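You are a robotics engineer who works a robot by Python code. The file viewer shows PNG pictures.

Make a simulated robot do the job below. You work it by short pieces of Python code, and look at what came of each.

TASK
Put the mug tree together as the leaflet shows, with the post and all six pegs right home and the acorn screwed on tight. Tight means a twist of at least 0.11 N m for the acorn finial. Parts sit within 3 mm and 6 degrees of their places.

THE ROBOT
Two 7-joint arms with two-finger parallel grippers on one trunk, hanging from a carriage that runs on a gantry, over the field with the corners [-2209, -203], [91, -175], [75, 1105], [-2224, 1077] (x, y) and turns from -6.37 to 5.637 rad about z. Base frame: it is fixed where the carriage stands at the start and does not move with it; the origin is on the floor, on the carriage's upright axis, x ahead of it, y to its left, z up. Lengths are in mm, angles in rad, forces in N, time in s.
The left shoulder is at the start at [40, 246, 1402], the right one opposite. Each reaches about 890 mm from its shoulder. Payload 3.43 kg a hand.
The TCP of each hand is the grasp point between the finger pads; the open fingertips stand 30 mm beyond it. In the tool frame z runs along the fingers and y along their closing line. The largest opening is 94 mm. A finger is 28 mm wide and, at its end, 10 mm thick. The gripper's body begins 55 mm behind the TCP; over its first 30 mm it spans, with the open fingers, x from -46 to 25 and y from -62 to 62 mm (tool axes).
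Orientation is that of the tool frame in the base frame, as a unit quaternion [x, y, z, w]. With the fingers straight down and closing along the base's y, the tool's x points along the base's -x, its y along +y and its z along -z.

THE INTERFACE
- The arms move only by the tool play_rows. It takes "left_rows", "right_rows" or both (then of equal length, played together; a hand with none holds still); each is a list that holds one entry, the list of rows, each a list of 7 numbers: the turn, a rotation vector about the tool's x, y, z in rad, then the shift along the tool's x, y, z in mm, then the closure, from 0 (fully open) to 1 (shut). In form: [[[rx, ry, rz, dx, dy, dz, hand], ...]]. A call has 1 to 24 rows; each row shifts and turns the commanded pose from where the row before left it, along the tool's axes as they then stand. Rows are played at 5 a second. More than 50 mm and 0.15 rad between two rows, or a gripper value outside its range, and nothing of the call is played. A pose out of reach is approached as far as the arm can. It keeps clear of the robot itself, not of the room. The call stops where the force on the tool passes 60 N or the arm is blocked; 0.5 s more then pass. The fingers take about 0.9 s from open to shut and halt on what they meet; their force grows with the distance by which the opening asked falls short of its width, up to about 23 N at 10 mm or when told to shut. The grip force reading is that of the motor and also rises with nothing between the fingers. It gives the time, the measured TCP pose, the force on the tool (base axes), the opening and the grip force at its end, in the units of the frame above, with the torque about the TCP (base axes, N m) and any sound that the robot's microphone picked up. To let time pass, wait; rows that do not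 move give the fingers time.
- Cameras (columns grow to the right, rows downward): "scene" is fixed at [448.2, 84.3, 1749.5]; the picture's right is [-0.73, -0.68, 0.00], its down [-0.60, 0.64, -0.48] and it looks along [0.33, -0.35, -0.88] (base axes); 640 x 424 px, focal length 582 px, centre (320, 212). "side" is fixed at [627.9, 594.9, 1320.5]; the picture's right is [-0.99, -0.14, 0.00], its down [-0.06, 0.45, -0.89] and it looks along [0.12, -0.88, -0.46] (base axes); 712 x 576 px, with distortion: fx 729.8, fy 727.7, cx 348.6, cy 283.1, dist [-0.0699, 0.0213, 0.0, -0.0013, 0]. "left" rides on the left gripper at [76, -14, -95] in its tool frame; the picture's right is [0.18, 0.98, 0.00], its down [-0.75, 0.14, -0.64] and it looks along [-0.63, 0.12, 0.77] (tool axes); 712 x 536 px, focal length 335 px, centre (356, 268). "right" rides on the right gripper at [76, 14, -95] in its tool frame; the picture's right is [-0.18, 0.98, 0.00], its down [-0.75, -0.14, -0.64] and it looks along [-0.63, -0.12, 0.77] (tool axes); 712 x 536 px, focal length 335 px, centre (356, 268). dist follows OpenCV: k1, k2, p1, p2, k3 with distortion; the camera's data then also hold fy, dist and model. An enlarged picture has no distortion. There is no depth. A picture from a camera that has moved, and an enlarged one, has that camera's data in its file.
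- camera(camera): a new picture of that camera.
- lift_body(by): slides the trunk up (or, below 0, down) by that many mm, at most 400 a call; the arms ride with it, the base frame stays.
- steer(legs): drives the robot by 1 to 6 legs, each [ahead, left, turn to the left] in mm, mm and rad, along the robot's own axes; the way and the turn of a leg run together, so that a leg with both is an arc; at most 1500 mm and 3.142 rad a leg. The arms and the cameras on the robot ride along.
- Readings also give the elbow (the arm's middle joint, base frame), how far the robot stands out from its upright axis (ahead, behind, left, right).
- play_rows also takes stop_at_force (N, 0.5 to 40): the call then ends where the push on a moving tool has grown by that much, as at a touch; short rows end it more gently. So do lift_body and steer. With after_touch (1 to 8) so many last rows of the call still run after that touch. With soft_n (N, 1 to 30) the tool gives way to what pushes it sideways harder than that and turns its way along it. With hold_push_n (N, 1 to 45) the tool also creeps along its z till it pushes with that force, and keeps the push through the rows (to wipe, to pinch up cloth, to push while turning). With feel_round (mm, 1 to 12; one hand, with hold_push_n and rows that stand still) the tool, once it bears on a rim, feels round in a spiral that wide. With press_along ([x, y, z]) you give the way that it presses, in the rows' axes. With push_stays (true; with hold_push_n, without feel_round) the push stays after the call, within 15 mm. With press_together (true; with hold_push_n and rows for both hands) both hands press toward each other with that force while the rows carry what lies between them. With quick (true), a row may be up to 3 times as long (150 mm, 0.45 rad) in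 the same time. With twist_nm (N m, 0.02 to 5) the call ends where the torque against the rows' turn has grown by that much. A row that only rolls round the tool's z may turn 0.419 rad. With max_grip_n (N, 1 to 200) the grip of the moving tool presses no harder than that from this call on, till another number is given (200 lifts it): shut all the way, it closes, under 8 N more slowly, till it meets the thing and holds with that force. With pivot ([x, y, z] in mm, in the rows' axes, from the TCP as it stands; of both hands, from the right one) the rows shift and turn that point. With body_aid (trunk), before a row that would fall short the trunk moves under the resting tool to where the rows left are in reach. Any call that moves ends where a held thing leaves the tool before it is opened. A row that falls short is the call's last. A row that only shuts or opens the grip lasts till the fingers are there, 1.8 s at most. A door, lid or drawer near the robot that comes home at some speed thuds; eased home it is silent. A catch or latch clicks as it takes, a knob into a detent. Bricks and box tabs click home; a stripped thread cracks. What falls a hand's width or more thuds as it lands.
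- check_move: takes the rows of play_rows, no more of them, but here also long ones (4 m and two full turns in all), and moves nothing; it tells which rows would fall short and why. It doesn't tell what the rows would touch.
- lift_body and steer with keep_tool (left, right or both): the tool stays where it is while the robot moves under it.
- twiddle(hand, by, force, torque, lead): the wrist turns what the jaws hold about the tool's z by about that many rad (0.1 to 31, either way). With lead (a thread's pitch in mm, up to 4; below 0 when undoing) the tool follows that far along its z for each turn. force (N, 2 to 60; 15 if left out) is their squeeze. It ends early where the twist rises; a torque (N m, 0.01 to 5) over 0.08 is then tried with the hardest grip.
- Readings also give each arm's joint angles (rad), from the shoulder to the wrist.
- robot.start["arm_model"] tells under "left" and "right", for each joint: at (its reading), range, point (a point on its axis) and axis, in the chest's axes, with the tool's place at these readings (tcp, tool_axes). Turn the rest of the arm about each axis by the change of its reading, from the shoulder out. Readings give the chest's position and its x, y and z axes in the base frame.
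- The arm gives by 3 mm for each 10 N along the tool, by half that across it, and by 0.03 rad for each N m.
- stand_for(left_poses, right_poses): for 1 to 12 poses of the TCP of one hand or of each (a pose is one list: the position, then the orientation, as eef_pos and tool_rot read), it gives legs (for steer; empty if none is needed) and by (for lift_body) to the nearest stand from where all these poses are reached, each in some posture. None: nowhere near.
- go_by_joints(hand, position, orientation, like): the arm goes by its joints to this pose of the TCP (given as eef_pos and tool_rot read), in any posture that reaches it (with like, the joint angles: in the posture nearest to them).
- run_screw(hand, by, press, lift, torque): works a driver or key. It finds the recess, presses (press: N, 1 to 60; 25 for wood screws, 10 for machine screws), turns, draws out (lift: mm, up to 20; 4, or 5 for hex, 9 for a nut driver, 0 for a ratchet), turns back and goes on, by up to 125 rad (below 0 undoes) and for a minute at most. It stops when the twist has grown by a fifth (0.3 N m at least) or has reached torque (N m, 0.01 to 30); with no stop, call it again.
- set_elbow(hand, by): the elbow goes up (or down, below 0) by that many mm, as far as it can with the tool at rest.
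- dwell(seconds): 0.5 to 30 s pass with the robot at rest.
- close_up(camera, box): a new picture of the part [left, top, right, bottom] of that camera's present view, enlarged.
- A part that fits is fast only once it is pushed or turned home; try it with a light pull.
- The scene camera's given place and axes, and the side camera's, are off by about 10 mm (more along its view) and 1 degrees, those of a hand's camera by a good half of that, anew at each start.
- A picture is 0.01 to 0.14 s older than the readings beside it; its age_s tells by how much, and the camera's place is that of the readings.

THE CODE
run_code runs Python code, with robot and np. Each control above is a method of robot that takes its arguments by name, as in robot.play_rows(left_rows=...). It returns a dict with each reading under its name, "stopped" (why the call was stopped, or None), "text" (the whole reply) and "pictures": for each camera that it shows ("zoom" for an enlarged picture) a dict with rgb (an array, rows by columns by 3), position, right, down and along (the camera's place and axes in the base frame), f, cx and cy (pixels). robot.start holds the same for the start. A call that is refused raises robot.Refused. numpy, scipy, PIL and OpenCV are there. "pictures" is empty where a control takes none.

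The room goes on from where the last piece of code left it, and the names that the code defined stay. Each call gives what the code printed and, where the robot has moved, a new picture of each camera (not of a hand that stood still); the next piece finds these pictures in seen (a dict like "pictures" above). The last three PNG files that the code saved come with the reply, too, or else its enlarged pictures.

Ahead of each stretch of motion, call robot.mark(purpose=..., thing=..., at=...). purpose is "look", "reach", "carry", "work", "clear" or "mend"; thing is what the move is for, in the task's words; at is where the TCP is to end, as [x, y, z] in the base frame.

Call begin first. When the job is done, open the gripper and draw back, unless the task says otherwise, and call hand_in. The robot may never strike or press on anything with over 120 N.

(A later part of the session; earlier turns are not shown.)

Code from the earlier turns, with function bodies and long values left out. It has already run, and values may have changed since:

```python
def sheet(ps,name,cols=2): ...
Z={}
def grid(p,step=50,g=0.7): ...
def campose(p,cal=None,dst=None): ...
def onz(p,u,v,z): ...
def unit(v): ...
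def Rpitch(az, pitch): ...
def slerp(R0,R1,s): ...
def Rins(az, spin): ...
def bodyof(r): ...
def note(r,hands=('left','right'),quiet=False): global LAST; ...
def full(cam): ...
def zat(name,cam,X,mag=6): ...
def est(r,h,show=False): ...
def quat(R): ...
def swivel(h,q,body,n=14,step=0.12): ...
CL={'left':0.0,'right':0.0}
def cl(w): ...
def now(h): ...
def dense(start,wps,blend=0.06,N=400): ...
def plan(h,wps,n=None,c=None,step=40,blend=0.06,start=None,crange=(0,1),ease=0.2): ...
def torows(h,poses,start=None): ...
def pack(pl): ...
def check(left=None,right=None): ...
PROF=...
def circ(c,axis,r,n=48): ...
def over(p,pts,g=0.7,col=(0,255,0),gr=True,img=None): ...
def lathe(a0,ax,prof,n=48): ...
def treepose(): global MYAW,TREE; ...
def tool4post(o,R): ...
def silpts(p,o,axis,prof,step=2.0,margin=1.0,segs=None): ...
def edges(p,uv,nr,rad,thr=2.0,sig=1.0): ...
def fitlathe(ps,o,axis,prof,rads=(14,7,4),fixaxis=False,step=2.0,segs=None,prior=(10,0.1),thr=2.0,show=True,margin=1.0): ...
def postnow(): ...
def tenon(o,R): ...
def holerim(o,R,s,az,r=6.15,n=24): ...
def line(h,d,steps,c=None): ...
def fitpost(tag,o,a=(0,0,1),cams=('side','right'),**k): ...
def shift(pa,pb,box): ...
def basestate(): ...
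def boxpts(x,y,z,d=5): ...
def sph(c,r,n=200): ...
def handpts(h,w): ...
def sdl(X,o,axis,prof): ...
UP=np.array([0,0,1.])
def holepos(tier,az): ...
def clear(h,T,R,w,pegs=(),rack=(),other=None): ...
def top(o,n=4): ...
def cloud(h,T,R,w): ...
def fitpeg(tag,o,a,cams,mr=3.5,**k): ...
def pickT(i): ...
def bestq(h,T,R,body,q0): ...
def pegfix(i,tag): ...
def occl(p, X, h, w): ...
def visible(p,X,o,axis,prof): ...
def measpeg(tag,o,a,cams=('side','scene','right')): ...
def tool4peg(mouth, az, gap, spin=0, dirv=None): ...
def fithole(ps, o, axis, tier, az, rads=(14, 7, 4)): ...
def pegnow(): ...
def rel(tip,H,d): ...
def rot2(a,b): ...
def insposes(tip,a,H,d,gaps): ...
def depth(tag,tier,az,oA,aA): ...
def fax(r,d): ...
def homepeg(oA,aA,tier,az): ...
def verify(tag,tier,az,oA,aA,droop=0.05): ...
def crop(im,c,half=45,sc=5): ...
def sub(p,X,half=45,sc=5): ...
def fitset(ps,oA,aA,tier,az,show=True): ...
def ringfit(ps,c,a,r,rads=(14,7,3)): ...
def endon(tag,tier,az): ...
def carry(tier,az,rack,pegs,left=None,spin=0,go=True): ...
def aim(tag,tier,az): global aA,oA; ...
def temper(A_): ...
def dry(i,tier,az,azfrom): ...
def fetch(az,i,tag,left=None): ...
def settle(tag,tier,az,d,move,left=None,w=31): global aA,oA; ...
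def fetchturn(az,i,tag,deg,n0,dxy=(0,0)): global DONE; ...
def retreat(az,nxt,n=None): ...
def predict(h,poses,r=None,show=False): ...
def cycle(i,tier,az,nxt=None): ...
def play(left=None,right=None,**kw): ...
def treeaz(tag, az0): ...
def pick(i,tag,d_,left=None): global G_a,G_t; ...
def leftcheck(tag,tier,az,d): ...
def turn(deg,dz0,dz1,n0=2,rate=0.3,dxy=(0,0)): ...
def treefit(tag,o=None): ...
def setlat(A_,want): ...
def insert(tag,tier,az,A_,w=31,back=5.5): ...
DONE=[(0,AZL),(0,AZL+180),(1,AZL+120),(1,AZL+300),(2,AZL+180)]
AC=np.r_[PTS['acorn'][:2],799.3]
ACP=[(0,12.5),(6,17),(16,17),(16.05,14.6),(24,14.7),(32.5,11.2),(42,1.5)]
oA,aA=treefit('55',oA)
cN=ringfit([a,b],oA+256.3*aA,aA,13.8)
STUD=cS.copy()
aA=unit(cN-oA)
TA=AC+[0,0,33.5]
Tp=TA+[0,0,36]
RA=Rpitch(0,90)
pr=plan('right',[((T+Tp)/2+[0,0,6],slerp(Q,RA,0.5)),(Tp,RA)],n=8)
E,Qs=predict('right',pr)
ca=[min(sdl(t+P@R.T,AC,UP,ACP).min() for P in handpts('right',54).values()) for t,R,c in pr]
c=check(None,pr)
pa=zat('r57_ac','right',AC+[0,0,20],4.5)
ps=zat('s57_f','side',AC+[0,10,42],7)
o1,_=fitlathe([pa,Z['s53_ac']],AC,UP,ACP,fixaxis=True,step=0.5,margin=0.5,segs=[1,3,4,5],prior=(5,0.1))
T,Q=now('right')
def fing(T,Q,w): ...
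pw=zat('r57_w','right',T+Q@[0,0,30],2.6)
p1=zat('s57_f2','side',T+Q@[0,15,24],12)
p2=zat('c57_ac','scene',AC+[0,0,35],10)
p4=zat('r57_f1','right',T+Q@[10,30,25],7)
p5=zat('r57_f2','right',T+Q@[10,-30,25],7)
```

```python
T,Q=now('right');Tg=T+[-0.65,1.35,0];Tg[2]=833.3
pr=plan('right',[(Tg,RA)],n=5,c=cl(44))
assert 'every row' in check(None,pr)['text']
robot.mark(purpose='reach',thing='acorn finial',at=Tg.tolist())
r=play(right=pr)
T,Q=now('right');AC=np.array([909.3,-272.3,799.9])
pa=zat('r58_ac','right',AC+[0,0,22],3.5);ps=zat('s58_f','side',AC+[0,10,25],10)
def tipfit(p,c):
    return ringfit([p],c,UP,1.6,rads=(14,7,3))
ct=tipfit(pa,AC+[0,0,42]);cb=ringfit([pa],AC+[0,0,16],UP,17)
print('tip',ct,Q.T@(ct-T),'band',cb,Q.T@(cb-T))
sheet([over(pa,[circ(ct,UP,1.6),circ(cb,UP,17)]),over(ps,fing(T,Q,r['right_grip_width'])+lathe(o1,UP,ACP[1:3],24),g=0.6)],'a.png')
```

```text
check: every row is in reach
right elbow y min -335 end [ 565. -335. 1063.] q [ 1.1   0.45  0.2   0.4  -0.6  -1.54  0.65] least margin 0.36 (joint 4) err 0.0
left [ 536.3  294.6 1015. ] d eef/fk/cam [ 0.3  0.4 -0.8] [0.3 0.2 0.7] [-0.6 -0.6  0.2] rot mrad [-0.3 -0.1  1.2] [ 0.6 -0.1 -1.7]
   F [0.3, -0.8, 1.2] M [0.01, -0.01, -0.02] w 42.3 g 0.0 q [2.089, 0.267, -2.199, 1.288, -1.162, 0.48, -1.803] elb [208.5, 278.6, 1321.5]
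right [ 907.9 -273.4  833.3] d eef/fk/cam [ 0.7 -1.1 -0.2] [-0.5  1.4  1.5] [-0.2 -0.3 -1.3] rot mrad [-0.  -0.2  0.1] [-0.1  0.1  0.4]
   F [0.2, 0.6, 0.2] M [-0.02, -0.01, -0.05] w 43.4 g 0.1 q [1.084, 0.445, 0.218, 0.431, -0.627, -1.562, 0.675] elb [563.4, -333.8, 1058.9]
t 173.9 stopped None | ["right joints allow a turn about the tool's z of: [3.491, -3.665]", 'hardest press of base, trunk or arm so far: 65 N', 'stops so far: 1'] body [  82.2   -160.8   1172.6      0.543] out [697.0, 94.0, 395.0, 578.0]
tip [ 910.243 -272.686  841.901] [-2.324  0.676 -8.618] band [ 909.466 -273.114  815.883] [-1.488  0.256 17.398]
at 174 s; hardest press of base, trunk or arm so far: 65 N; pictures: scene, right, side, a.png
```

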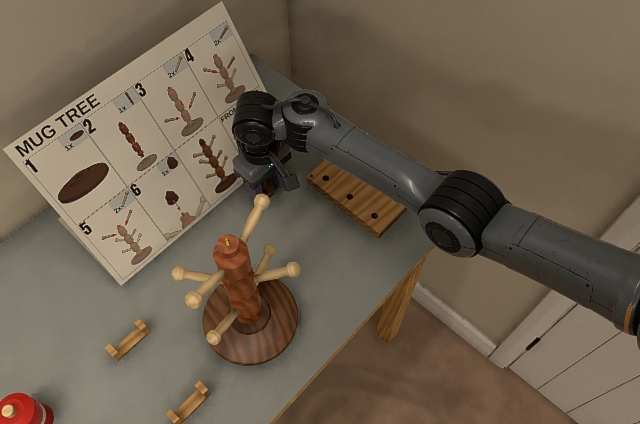

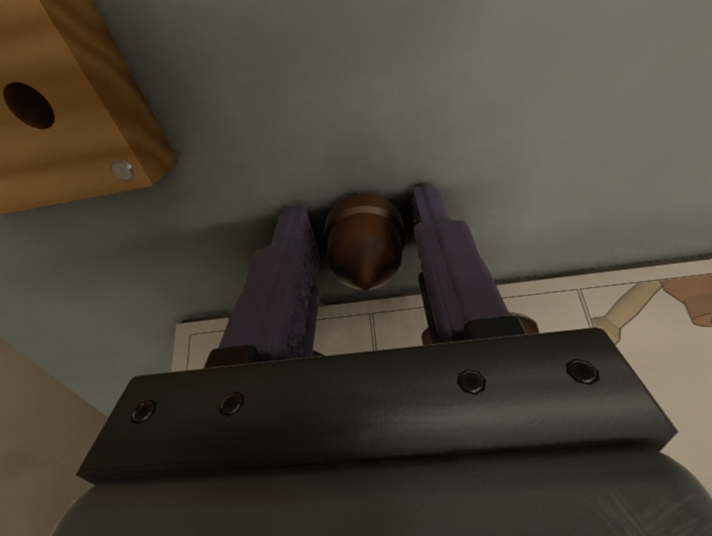

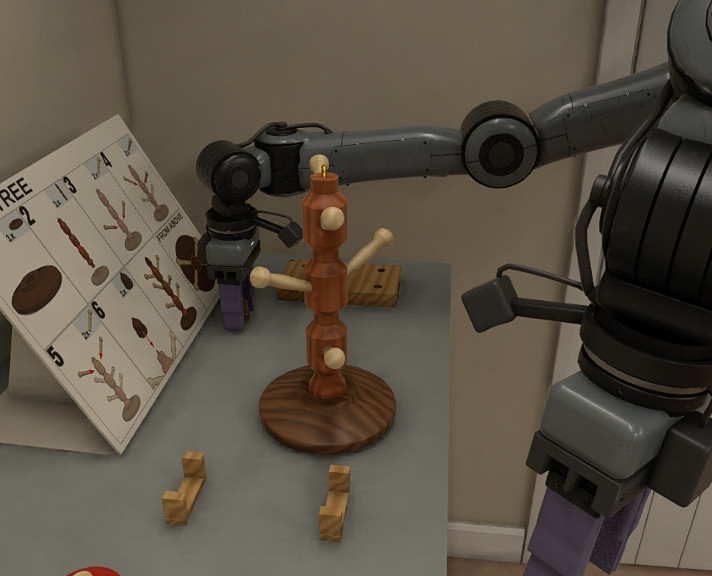

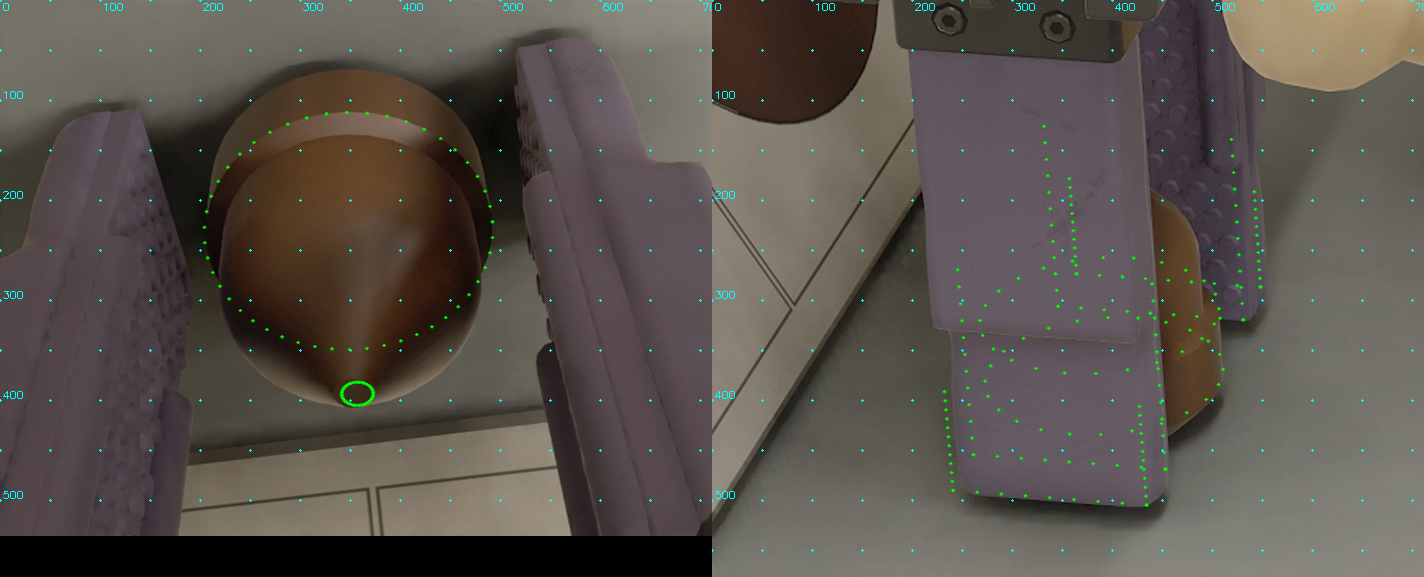

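```python
T,Q=now('right');Tg=T+[1.4,0.4,0]
pr=[(Tg,Q,CL['right']),(Tg,Q,1.0),(Tg,Q,1.0)]
robot.mark(purpose='reach',thing='acorn finial',at=Tg.tolist())
r=play(right=pr)
def inhand(tag):
    T,Q=now('right');a=-Q[:,2];o=T+Q@[0,0,33.4]
    pa=zat('r%s_ac'%tag,'right',o+22*a,3.5)
    ct=ringfit([pa],o+42*a-0.7*Q[:,0],a,1.6);cb=ringfit([pa],o+16*a,a,17)
    print('tip',Q.T@(ct-T),'band',Q.T@(cb-T));return over(pa,[circ(ct,a,1.6),circ(cb,a,17)])
T,Q=now('right');ps=zat('s59_f','side',AC+[0,10,25],10)
sheet([inhand('59'),over(ps,fing(T,Q,r['right_grip_width'])+lathe(T+Q@[0,0,33.4],UP,ACP[1:3],24),g=0.6)],'a.png')
```

```text
right elbow y min -335 end [ 565. -335. 1061.] q [ 1.1   0.45  0.2   0.41 -0.6  -1.55  0.65] least margin 0.37 (joint 4) err 0.1
left [ 536.2  293.8 1014.9] d eef/fk/cam [-0.5 -0.3 -0.2] [0.3 0.9 0.8] [ 0.2 -0.6 -0.6] rot mrad [-0.4  0.   0.5] [ 0.7 -0.3 -0.6]
   F [-0.1, 0.4, 1.3] M [-0.01, 0.0, 0.01] w 42.3 g 0.1 q [2.089, 0.267, -2.199, 1.288, -1.162, 0.48, -1.803] elb [208.5, 278.6, 1321.5]
right [ 909.6 -273.1  833.2] d eef/fk/cam [ 0.  -1.2 -0.1] [-0.2  1.1  1.1] [ 0.2  0.2 -1. ] rot mrad [-0.6  0.1 -1.5] [0.8 0.1 1.1]
   F [-0.8, 0.4, 0.0] M [-0.02, -0.01, 0.0] w 33.0 g 22.9 q [1.101, 0.447, 0.202, 0.401, -0.593, -1.548, 0.653] elb [565.1, -337.1, 1062.4]
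t 175.2 stopped None | ["right joints allow a turn about the tool's z of: [3.491, -3.665]", 'hardest press of base, trunk or arm so far: 65 N', 'stops so far: 1'] body [  82.1   -160.9   1172.6      0.543] out [699.0, 94.0, 395.0, 577.0]
tip [-0.551 -0.332 -8.601] band [ 0.568 -0.068 17.404]
at 175 s; hardest press of base, trunk or arm so far: 65 N; pictures: scene, right, side, a.png
```

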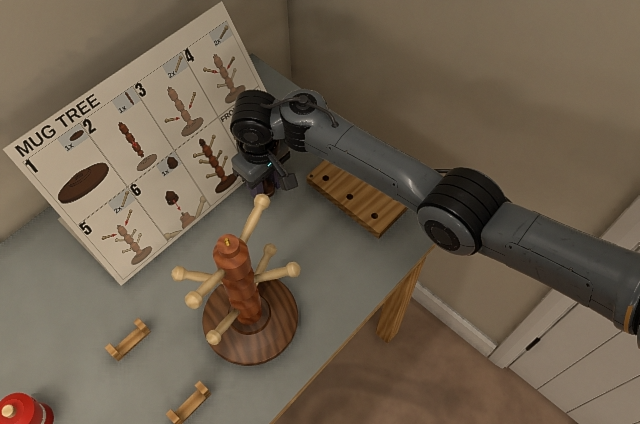

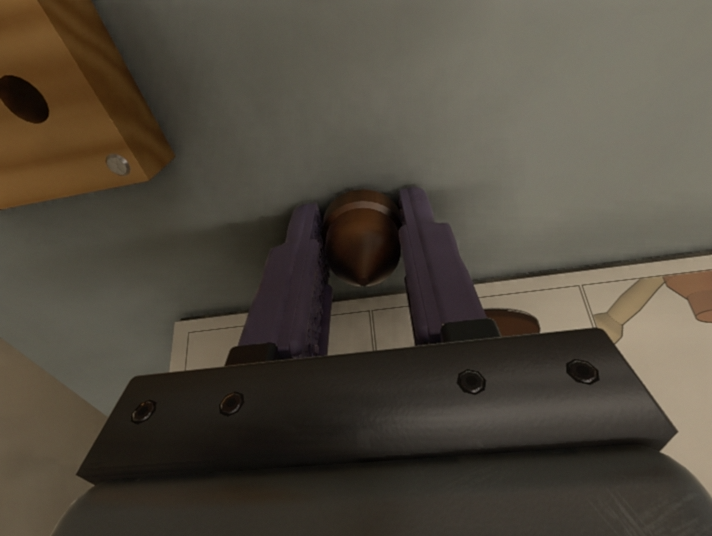

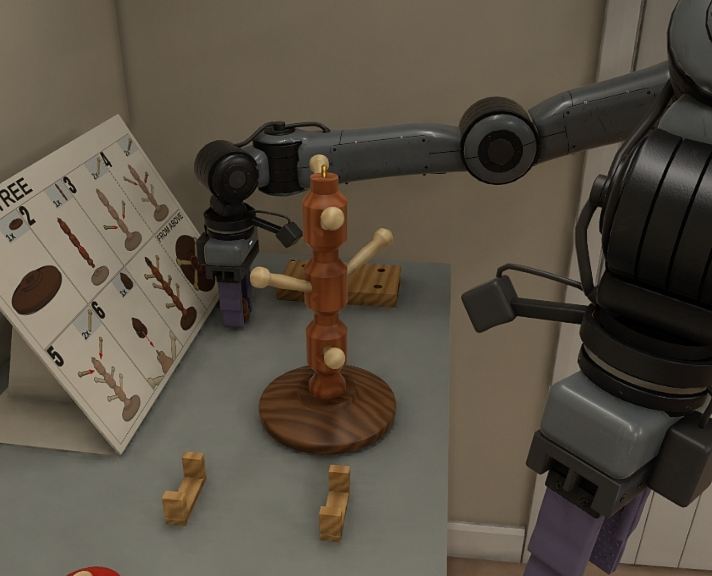

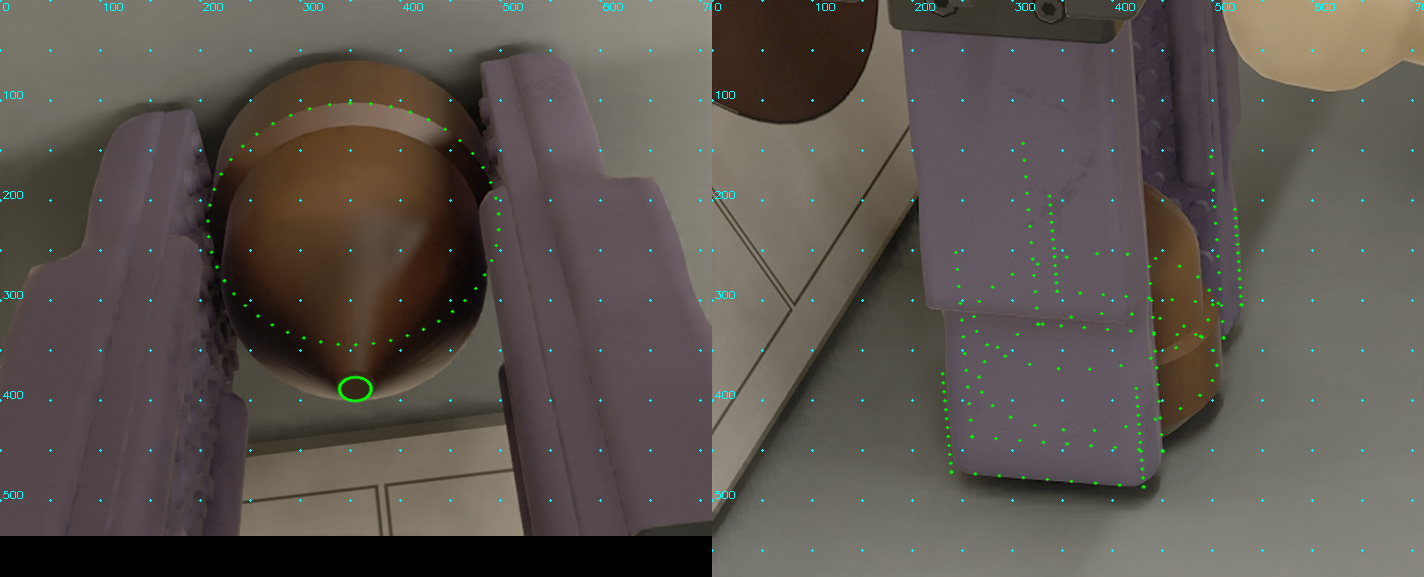

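```python
To=STUD+[0,0,33.4+8];RS=Rpitch(10,90)
robot.mark(purpose='carry',thing='acorn finial',at=To.tolist())
r=note(robot.lift_body(by=366),quiet=True);print(r['right_grip_width'],r['right_ft_force'],r['trunk travel left (down, up)'])
T,Q=now('right')
Tm=T+(To-T)*0.7;Tm[2]=To[2]+18
pr=plan('right',[(Tm,slerp(Q,RS,0.7)),(To,RS)],step=36)
E,Qs=predict('right',pr);print(np.round(Qs,2))
cs=[top(clear('right',t,R,33,pegs=DONE),1)[0] for t,R,c in pr];print(cs)
c=check(None,pr)
if 'every row' in c['text'] and min(x[1] for x in cs)>15 and r['right_grip_width']>30:
    r=play(right=pr)
```

```text
t 180.3 stopped None | ['hardest press of base, trunk or arm so far: 65 N', 'stops so far: 1'] body [  81.8   -162.1   1536.8      0.543] out [698.0, 94.0, 395.0, 578.0]
33.0 [0.0, 0.0, -0.6] [-770.0, 11.0]
right elbow y min -333 end [ 452. -228. 1298.] q [ 0.71 -0.03  0.36  1.05 -1.03 -1.86  1.12] least margin 0.15 (joint 6) err 0.0
[[ 1.06  0.43  0.23  0.46 -0.7  -1.57  0.75]
 [ 0.99  0.37  0.3   0.59 -0.82 -1.65  0.86]
 [ 0.92  0.3   0.36  0.71 -0.9  -1.72  0.94]
 [ 0.87  0.22  0.4   0.81 -0.96 -1.77  0.99]
 [ 0.82  0.15  0.42  0.89 -0.99 -1.82  1.03]
 [ 0.79  0.09  0.42  0.96 -1.01 -1.84  1.05]
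 [ 0.75  0.04  0.4   1.01 -1.02 -1.86  1.08]
 [ 0.72 -0.01  0.37  1.04 -1.03 -1.86  1.11]
 [ 0.71 -0.03  0.36  1.05 -1.03 -1.86  1.12]]
[('finger-peg2@284', 160.0), ('finger-peg2@284', 132.0), ('finger-peg2@284', 103.4), ('finger-peg2@284', 77.7), ('finger-peg2@284', 58.6), ('finger-peg2@284', 45.2), ('finger-post', 33.4), ('finger-post', 26.2), ('finger-post', 23.0)]
check: every row is in reach
right elbow y min -333 end [ 452. -228. 1298.] q [ 0.71 -0.03  0.36  1.05 -1.03 -1.86  1.12] least margin 0.15 (joint 6) err 0.0
left [ 536.4  294.3 1380.4] d eef/fk/cam [-0.  -0.1  0.3] [-0.4 -0.2 -1. ] [0.4 0.2 0.7] rot mrad [0.3 0.7 0.6] [ 0.1 -1.  -0.7]
   F [-0.1, -0.4, 0.3] M [-0.02, 0.02, 0.05] w 42.3 g 0.0 q [2.089, 0.267, -2.201, 1.288, -1.161, 0.48, -1.803] elb [210.4, 280.2, 1688.2]
right [ 746.7  -79.2 1143.1] d eef/fk/cam [ 0.3 -0.5  0.1] [-0.8 -0.3 -1.2] [0.5 0.9 1. ] rot mrad [-1.2  0.9  0.9] [ 1.6  0.5 -0.8]
   F [0.5, 0.5, -0.2] M [-0.01, -0.02, 0.02] w 33.0 g 23.1 q [0.71, -0.026, 0.354, 1.047, -1.03, -1.864, 1.124] elb [451.5, -230.9, 1299.4]
t 182.7 stopped None | ["right joints allow a turn about the tool's z of: [3.84, -0.524]", 'hardest press of base, trunk or arm so far: 65 N', 'stops so far: 1'] body [  81.8   -162.2   1536.7      0.543] out [669.0, 94.0, 395.0, 384.0]
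at 183 s; hardest press of base, trunk or arm so far: 65 N; pictures: scene, right, left, side
```

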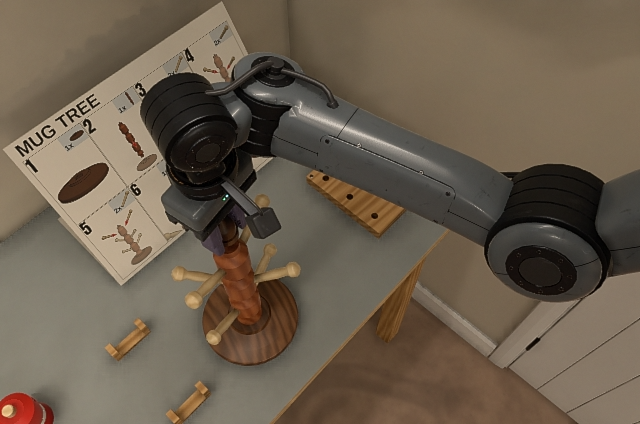

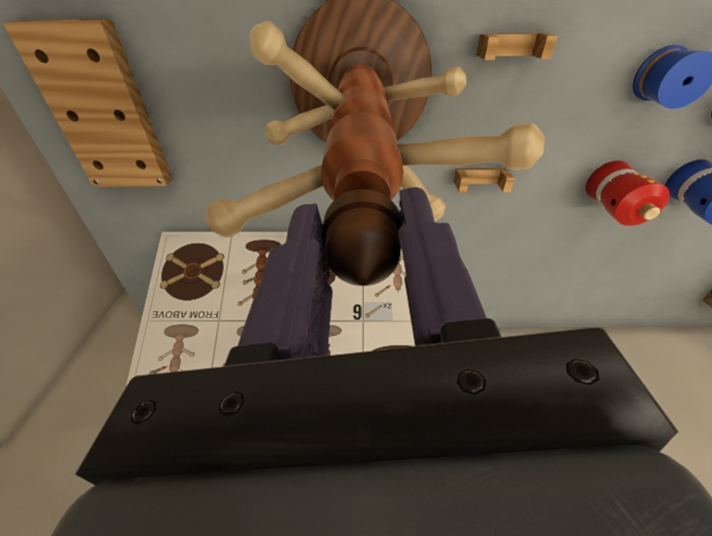

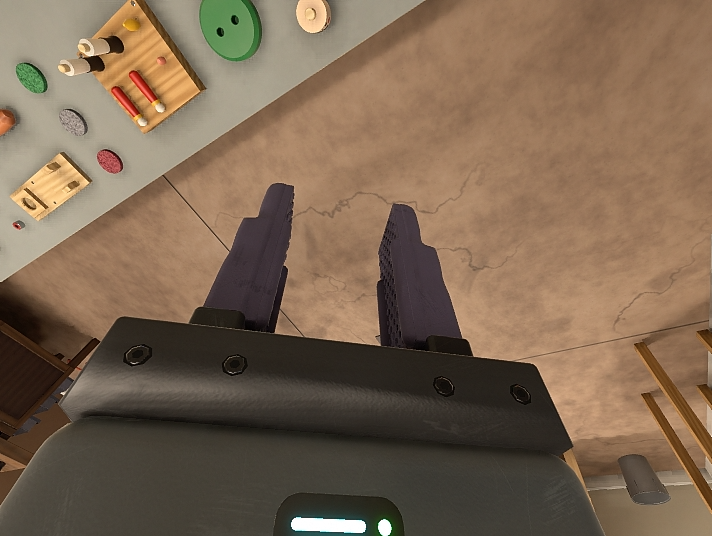

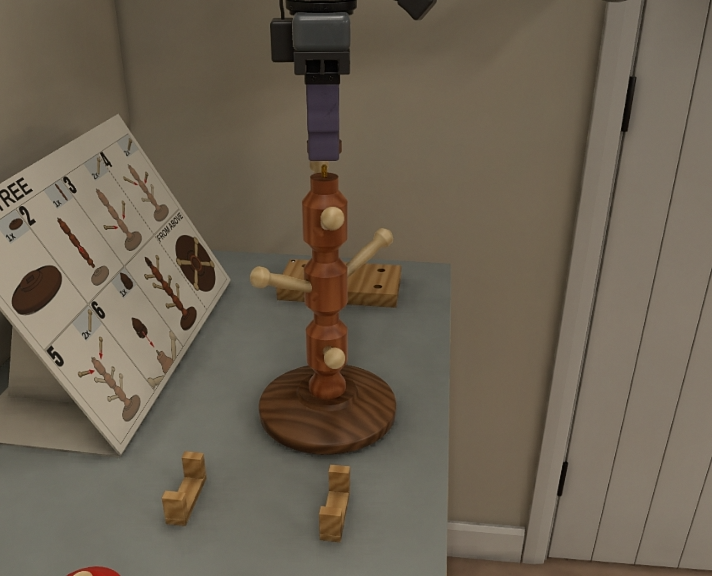

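```python
T,Q=now('right');im=[inhand('60')]
pw=zat('r60_w','right',oA+[0,0,235],3.2);ps=zat('s60_f','side',STUD+[0,0,10],10);pc=zat('c60_f','scene',STUD+[0,0,5],8)
oR,aR=fitlathe([pw],oA,aA,PROF,fixaxis=True,prior=(np.array([0.02,3,0.02]),0.1),step=0.7,segs=[8,12,14],rads=(10,6,3))
print('stud in tool frame by right cam',Q.T@(oR+268*aR-T))
oa=T+Q@[0,0,33.4]
o3,a3=fitlathe([ps],oa,UP,ACP,fixaxis=True,prior=(np.array([3,0.02,0.02]),0.1),step=0.5,segs=[1],rads=(12,6,3))
print('acorn - stud by side cam',o3-STUD)
im+=[over(pw,lathe(oR,aR,PROF[8:],36)),over(ps,lathe(o3,UP,ACP[1:3],24)+[circ(STUD,UP,1.9)]+fing(T,Q,33)),over(pc,lathe(o3,UP,ACP[1:3],24)+[circ(STUD,UP,1.9),circ(cN,UP,13.8)])]
sheet(im,'a.png')
```

```text
tip [-0.47  -0.506 -8.601] band [ 0.52  -0.067 17.411]
fit [746.41 -79.78 833.1 ] [0.    0.003 1.   ] n [182] med px 0.50 moved [-0.01  0.08  0.  ]
stud in tool frame by right cam [ 0.059  0.35  41.953]
fit [ 746.06  -79.27 1109.65] [ 0. -0.  1.] n [34] med px 0.26 moved [-0.56 -0.    0.  ]
acorn - stud by side cam [-0.408  0.029  8.735]
at 183 s; hardest press of base, trunk or arm so far: 65 N; pictures: a.png
```

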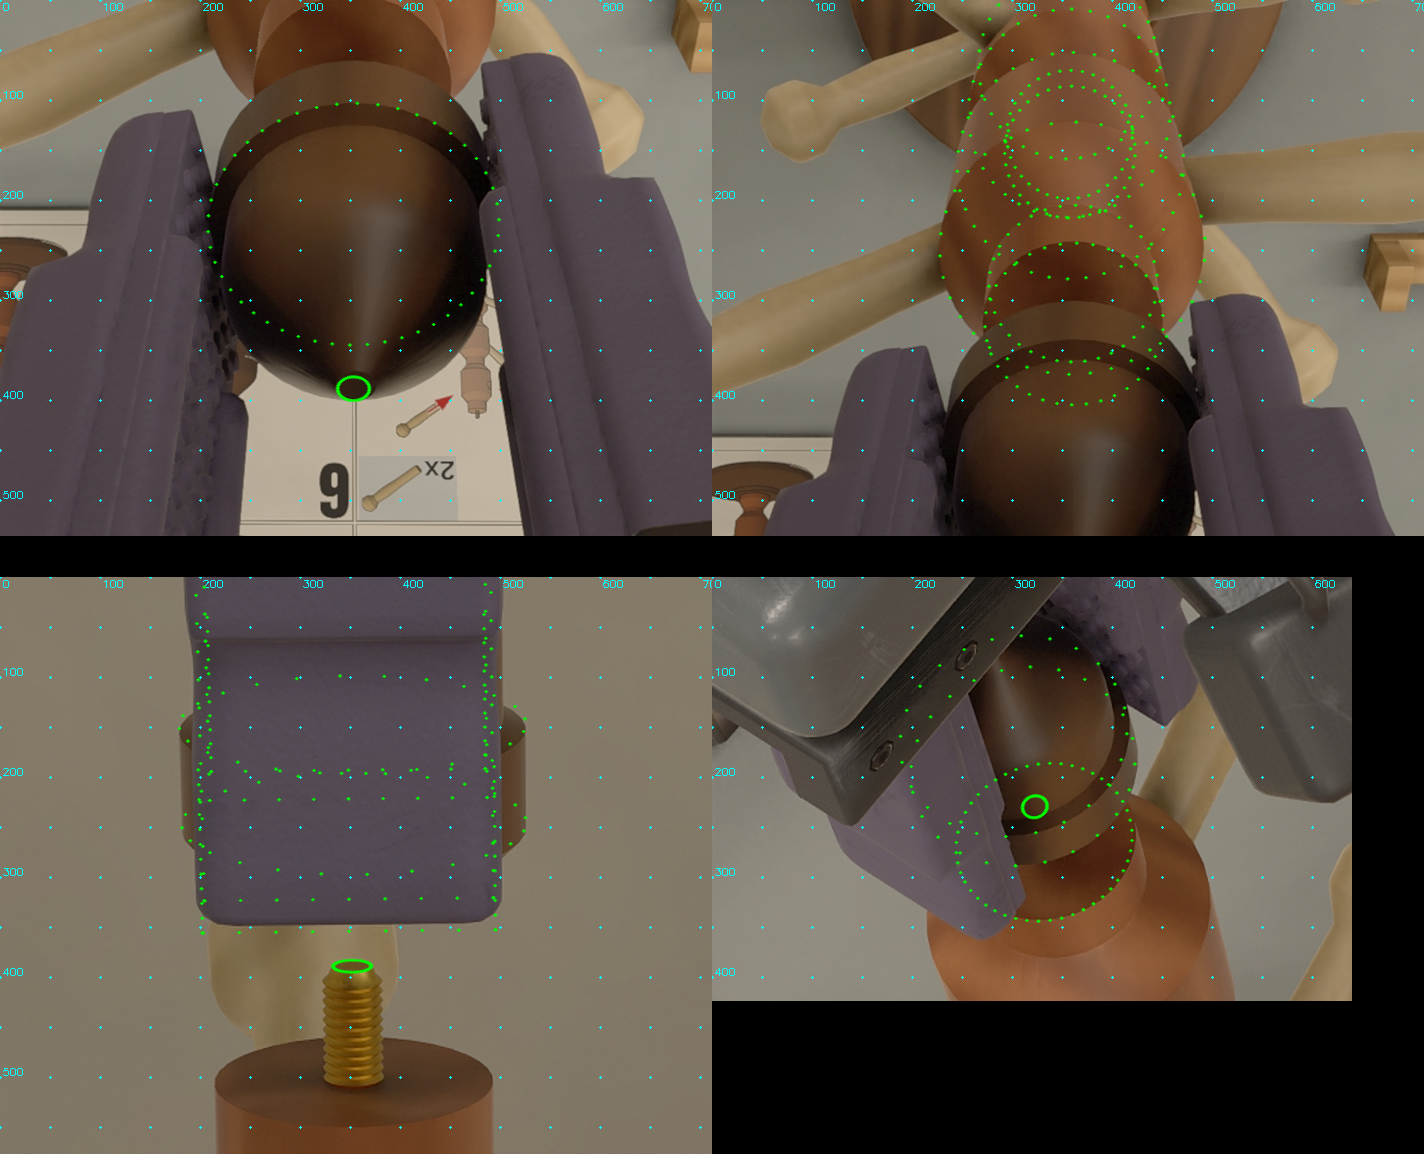

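```python
def align(tag):
    T,Q=now('right');pw=zat('r%s_w'%tag,'right',oA+[0,0,235],3.2);ps=zat('s%s_f'%tag,'side',STUD+[0,0,2],10)
    yv=unit(np.cross(UP,STUD-campose(pw)[0]));pri=np.array([0.02,3,0.02]) if abs(yv[1])>0.7 else np.array([3,0.02,0.02])
    oR,aR=fitlathe([pw],oA,aA,PROF,fixaxis=True,prior=(pri,0.1),step=0.7,segs=[12,14],rads=(10,6,3),show=False)
    o3,a3=fitlathe([ps],T+Q@[0,0,33.4],UP,ACP,fixaxis=True,prior=(np.array([3,0.02,0.02]),0.1),step=0.5,segs=[1],rads=(12,6,3),show=False)
    n=ringfit([ps],cN,aA,13.8)
    print('stud in tool frame (right cam)',Q.T@(oR+268*aR-T),'acorn - stud (side cam)',o3-STUD,'neck moved',n-cN)
    return [over(pw,lathe(oR,aR,PROF[12:],36)),over(ps,lathe(o3,UP,ACP[1:3],24)+[circ(STUD,UP,1.9),circ(cN,UP,13.8)])]
T,Q=now('right');Tg=T+Q@[0,0.3,0]+[0,0,-6.7]
robot.mark(purpose='carry',thing='acorn finial',at=(STUD+[0,0,31]).tolist())
r=play(right=[(T+(Tg-T)*f,RS,1.0) for f in (0.6,1)],quiet=True);print(now('right')[0]-Tg,r['right_ft_force'])
sheet(align('61'),'a.png')
```

```text
right elbow y min -232 end [ 454. -232. 1298.] q [ 0.71 -0.01  0.34  1.03 -1.03 -1.83  1.13] least margin 0.16 (joint 6) err 0.0
t 183.4 stopped None | ["right joints allow a turn about the tool's z of: [3.84, -0.873]", 'hardest press of base, trunk or arm so far: 65 N', 'stops so far: 1'] body [  81.8   -162.2   1536.7      0.543] out [669.0, 94.0, 395.0, 384.0]
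[-0.128 -0.327  0.492] [1.5, 0.7, -0.6]
stud in tool frame (right cam) [-0.054 -0.355 35.745] acorn - stud (side cam) [-0.337  0.197  2.527] neck moved [-0.156  0.233  0.012]
at 183 s; hardest press of base, trunk or arm so far: 65 N; pictures: scene, right, side, a.png
```

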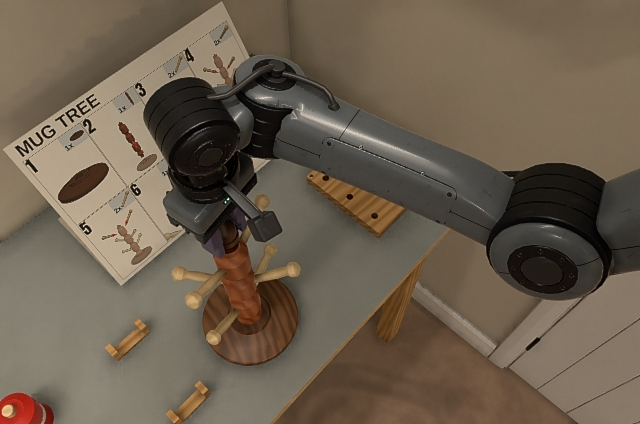

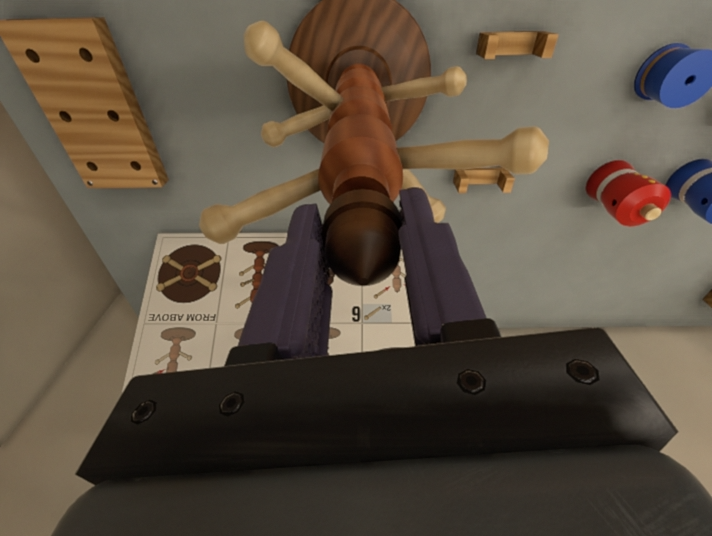

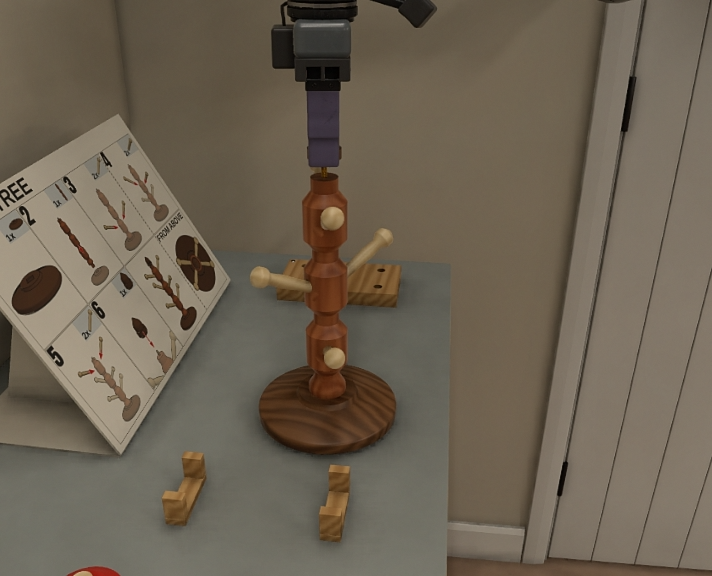

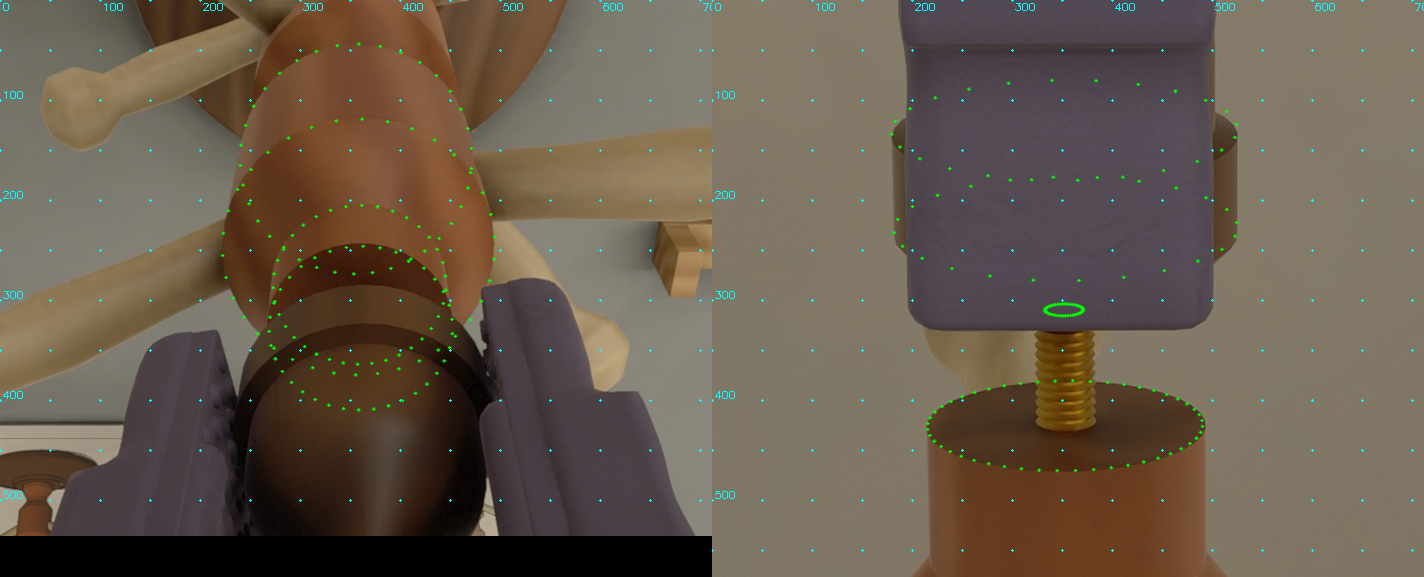

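```python
T,Q=now('right');Tg=T+Q@[0,-0.15,0]+[0,0,-7]
r=play(right=[(T+(Tg-T)*f,Q,1.0) for f in (0.3,0.55,0.8,1,1,1)],quiet=True);print(now('right')[0],now('right')[0]-Tg,r['right_ft_force'],r['right_moment'])
sheet(align('62')+[inhand('62')],'a.png')
```

```text
right elbow y min -236 end [ 454. -236. 1296.] q [ 0.7  -0.    0.32  1.03 -1.02 -1.81  1.14] least margin 0.18 (joint 6) err 0.0
t 184.7 stopped None | ["right joints allow a turn about the tool's z of: [3.84, -4.538]", 'hardest press of base, trunk or arm so far: 65 N', 'stops so far: 1'] body [  81.8   -162.1   1536.7      0.543] out [669.0, 94.0, 395.0, 384.0]
[ 746.852  -79.232 1129.764] [ 0.304  0.105 -0.08 ] [-0.6, 0.0, 0.0] [-0.01, 0.0, 0.02]
stud in tool frame (right cam) [ 0.294  0.04  28.664] acorn - stud (side cam) [ 0.009  0.193 -4.553] neck moved [-0.182  0.273  0.008]
tip [-0.499  0.056 -8.601] band [ 0.523 -0.082 17.409]
at 185 s; hardest press of base, trunk or arm so far: 65 N; pictures: scene, right, side, a.png
```

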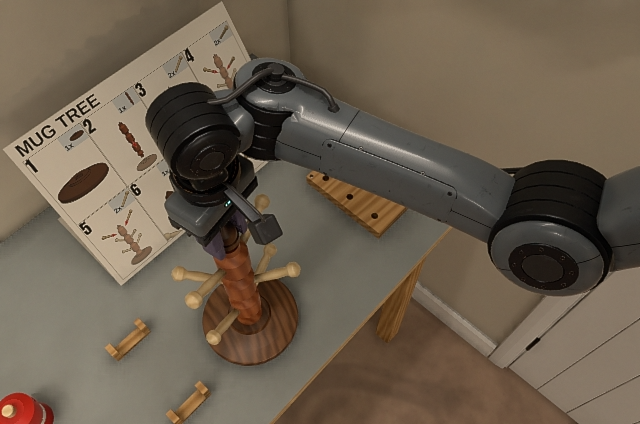

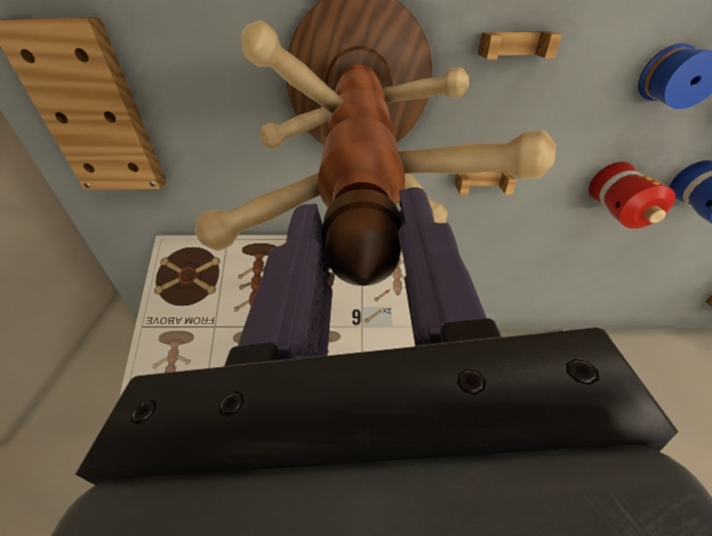

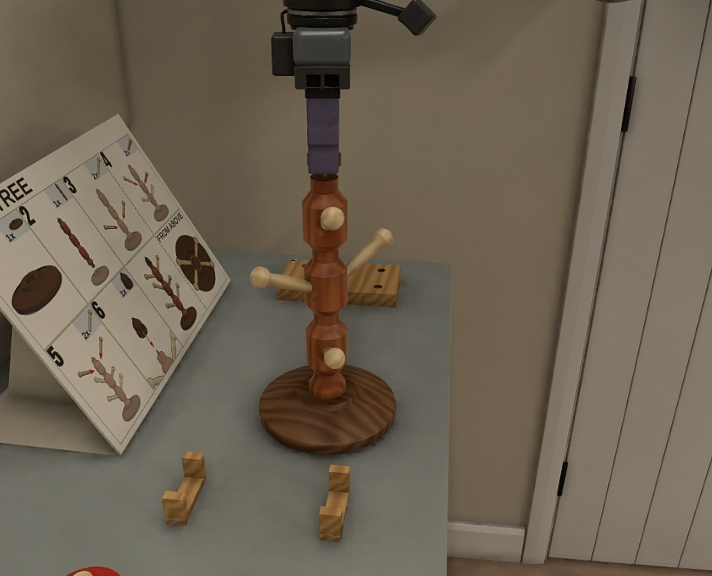

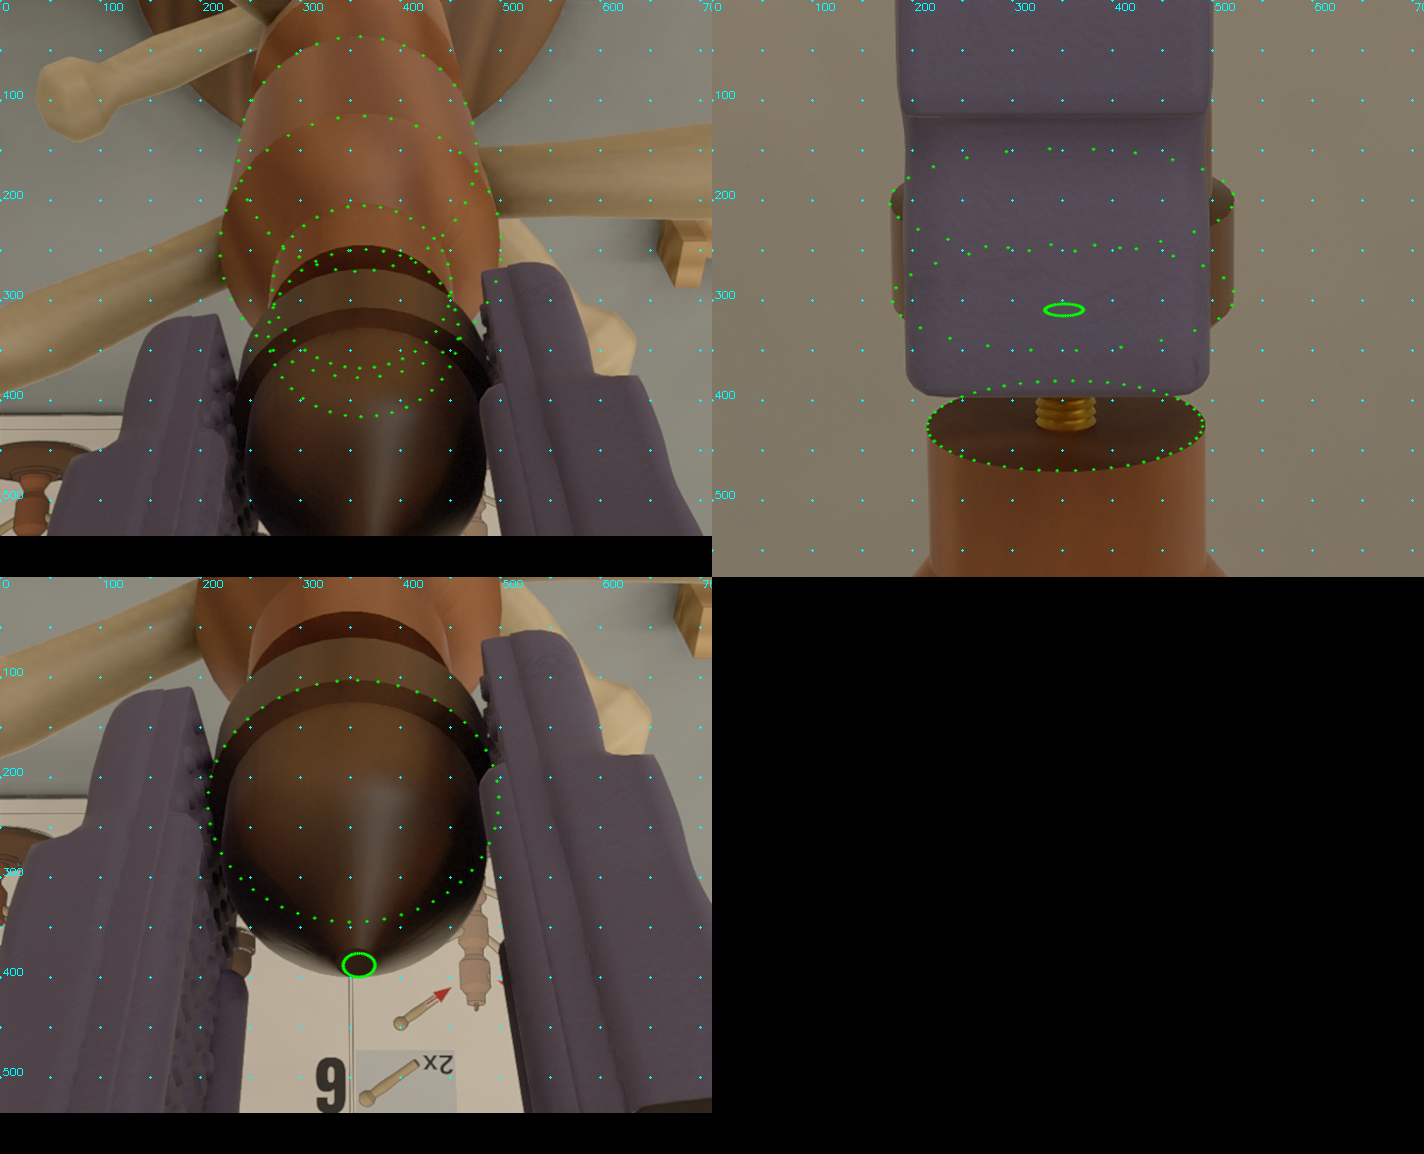

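```python
T,Q=now('right')
r=play(right=[(T+[0,0,-s],Q,1.0) for s in (1,2,3,4,5,6,7,8,9,9,9)],stop_at_force=3.5,quiet=True);print(now('right')[0],now('right')[0]-T,r['right_ft_force'],r['right_moment'])
sheet(align('63')+[inhand('63')],'a.png')
```

```text
right elbow y min -241 end [ 455. -241. 1295.] q [ 0.69  0.02  0.29  1.01 -1.01 -1.77  1.14] least margin 0.21 (joint 6) err 0.0
t 186.6 stopped stopped in row 7 (right hand): the force on the tool changed by as much as was asked; the commanded pose now lies on the row's line, as far along as the tool got | ["right joints allow a turn about the tool's z of: [3.84, -4.538]", 'hardest press of base, trunk or arm so far: 65 N', 'stops so far: 1', "stopped in row 7 (right hand): the force on the tool changed by as much as was asked; the commanded pose now lies on the row's line, as far along as the tool got"] body [  81.8   -162.2   1536.7      0.543] out [669.0, 94.0, 395.0, 384.0]
[ 746.964  -79.243 1126.61 ] [ 0.113 -0.012 -3.153] [-0.7, -0.8, -0.1] [-0.04, 0.03, 0.01]
stud in tool frame (right cam) [ 0.167 -0.003 25.511] acorn - stud (side cam) [ 0.05   0.104 -7.707] neck moved [-0.177  0.518  0.001]
tip [-0.539  0.19  -8.6  ] band [ 0.506 -0.064 17.411]
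at 187 s; hardest press of base, trunk or arm so far: 65 N; pictures: scene, right, side, a.png
```

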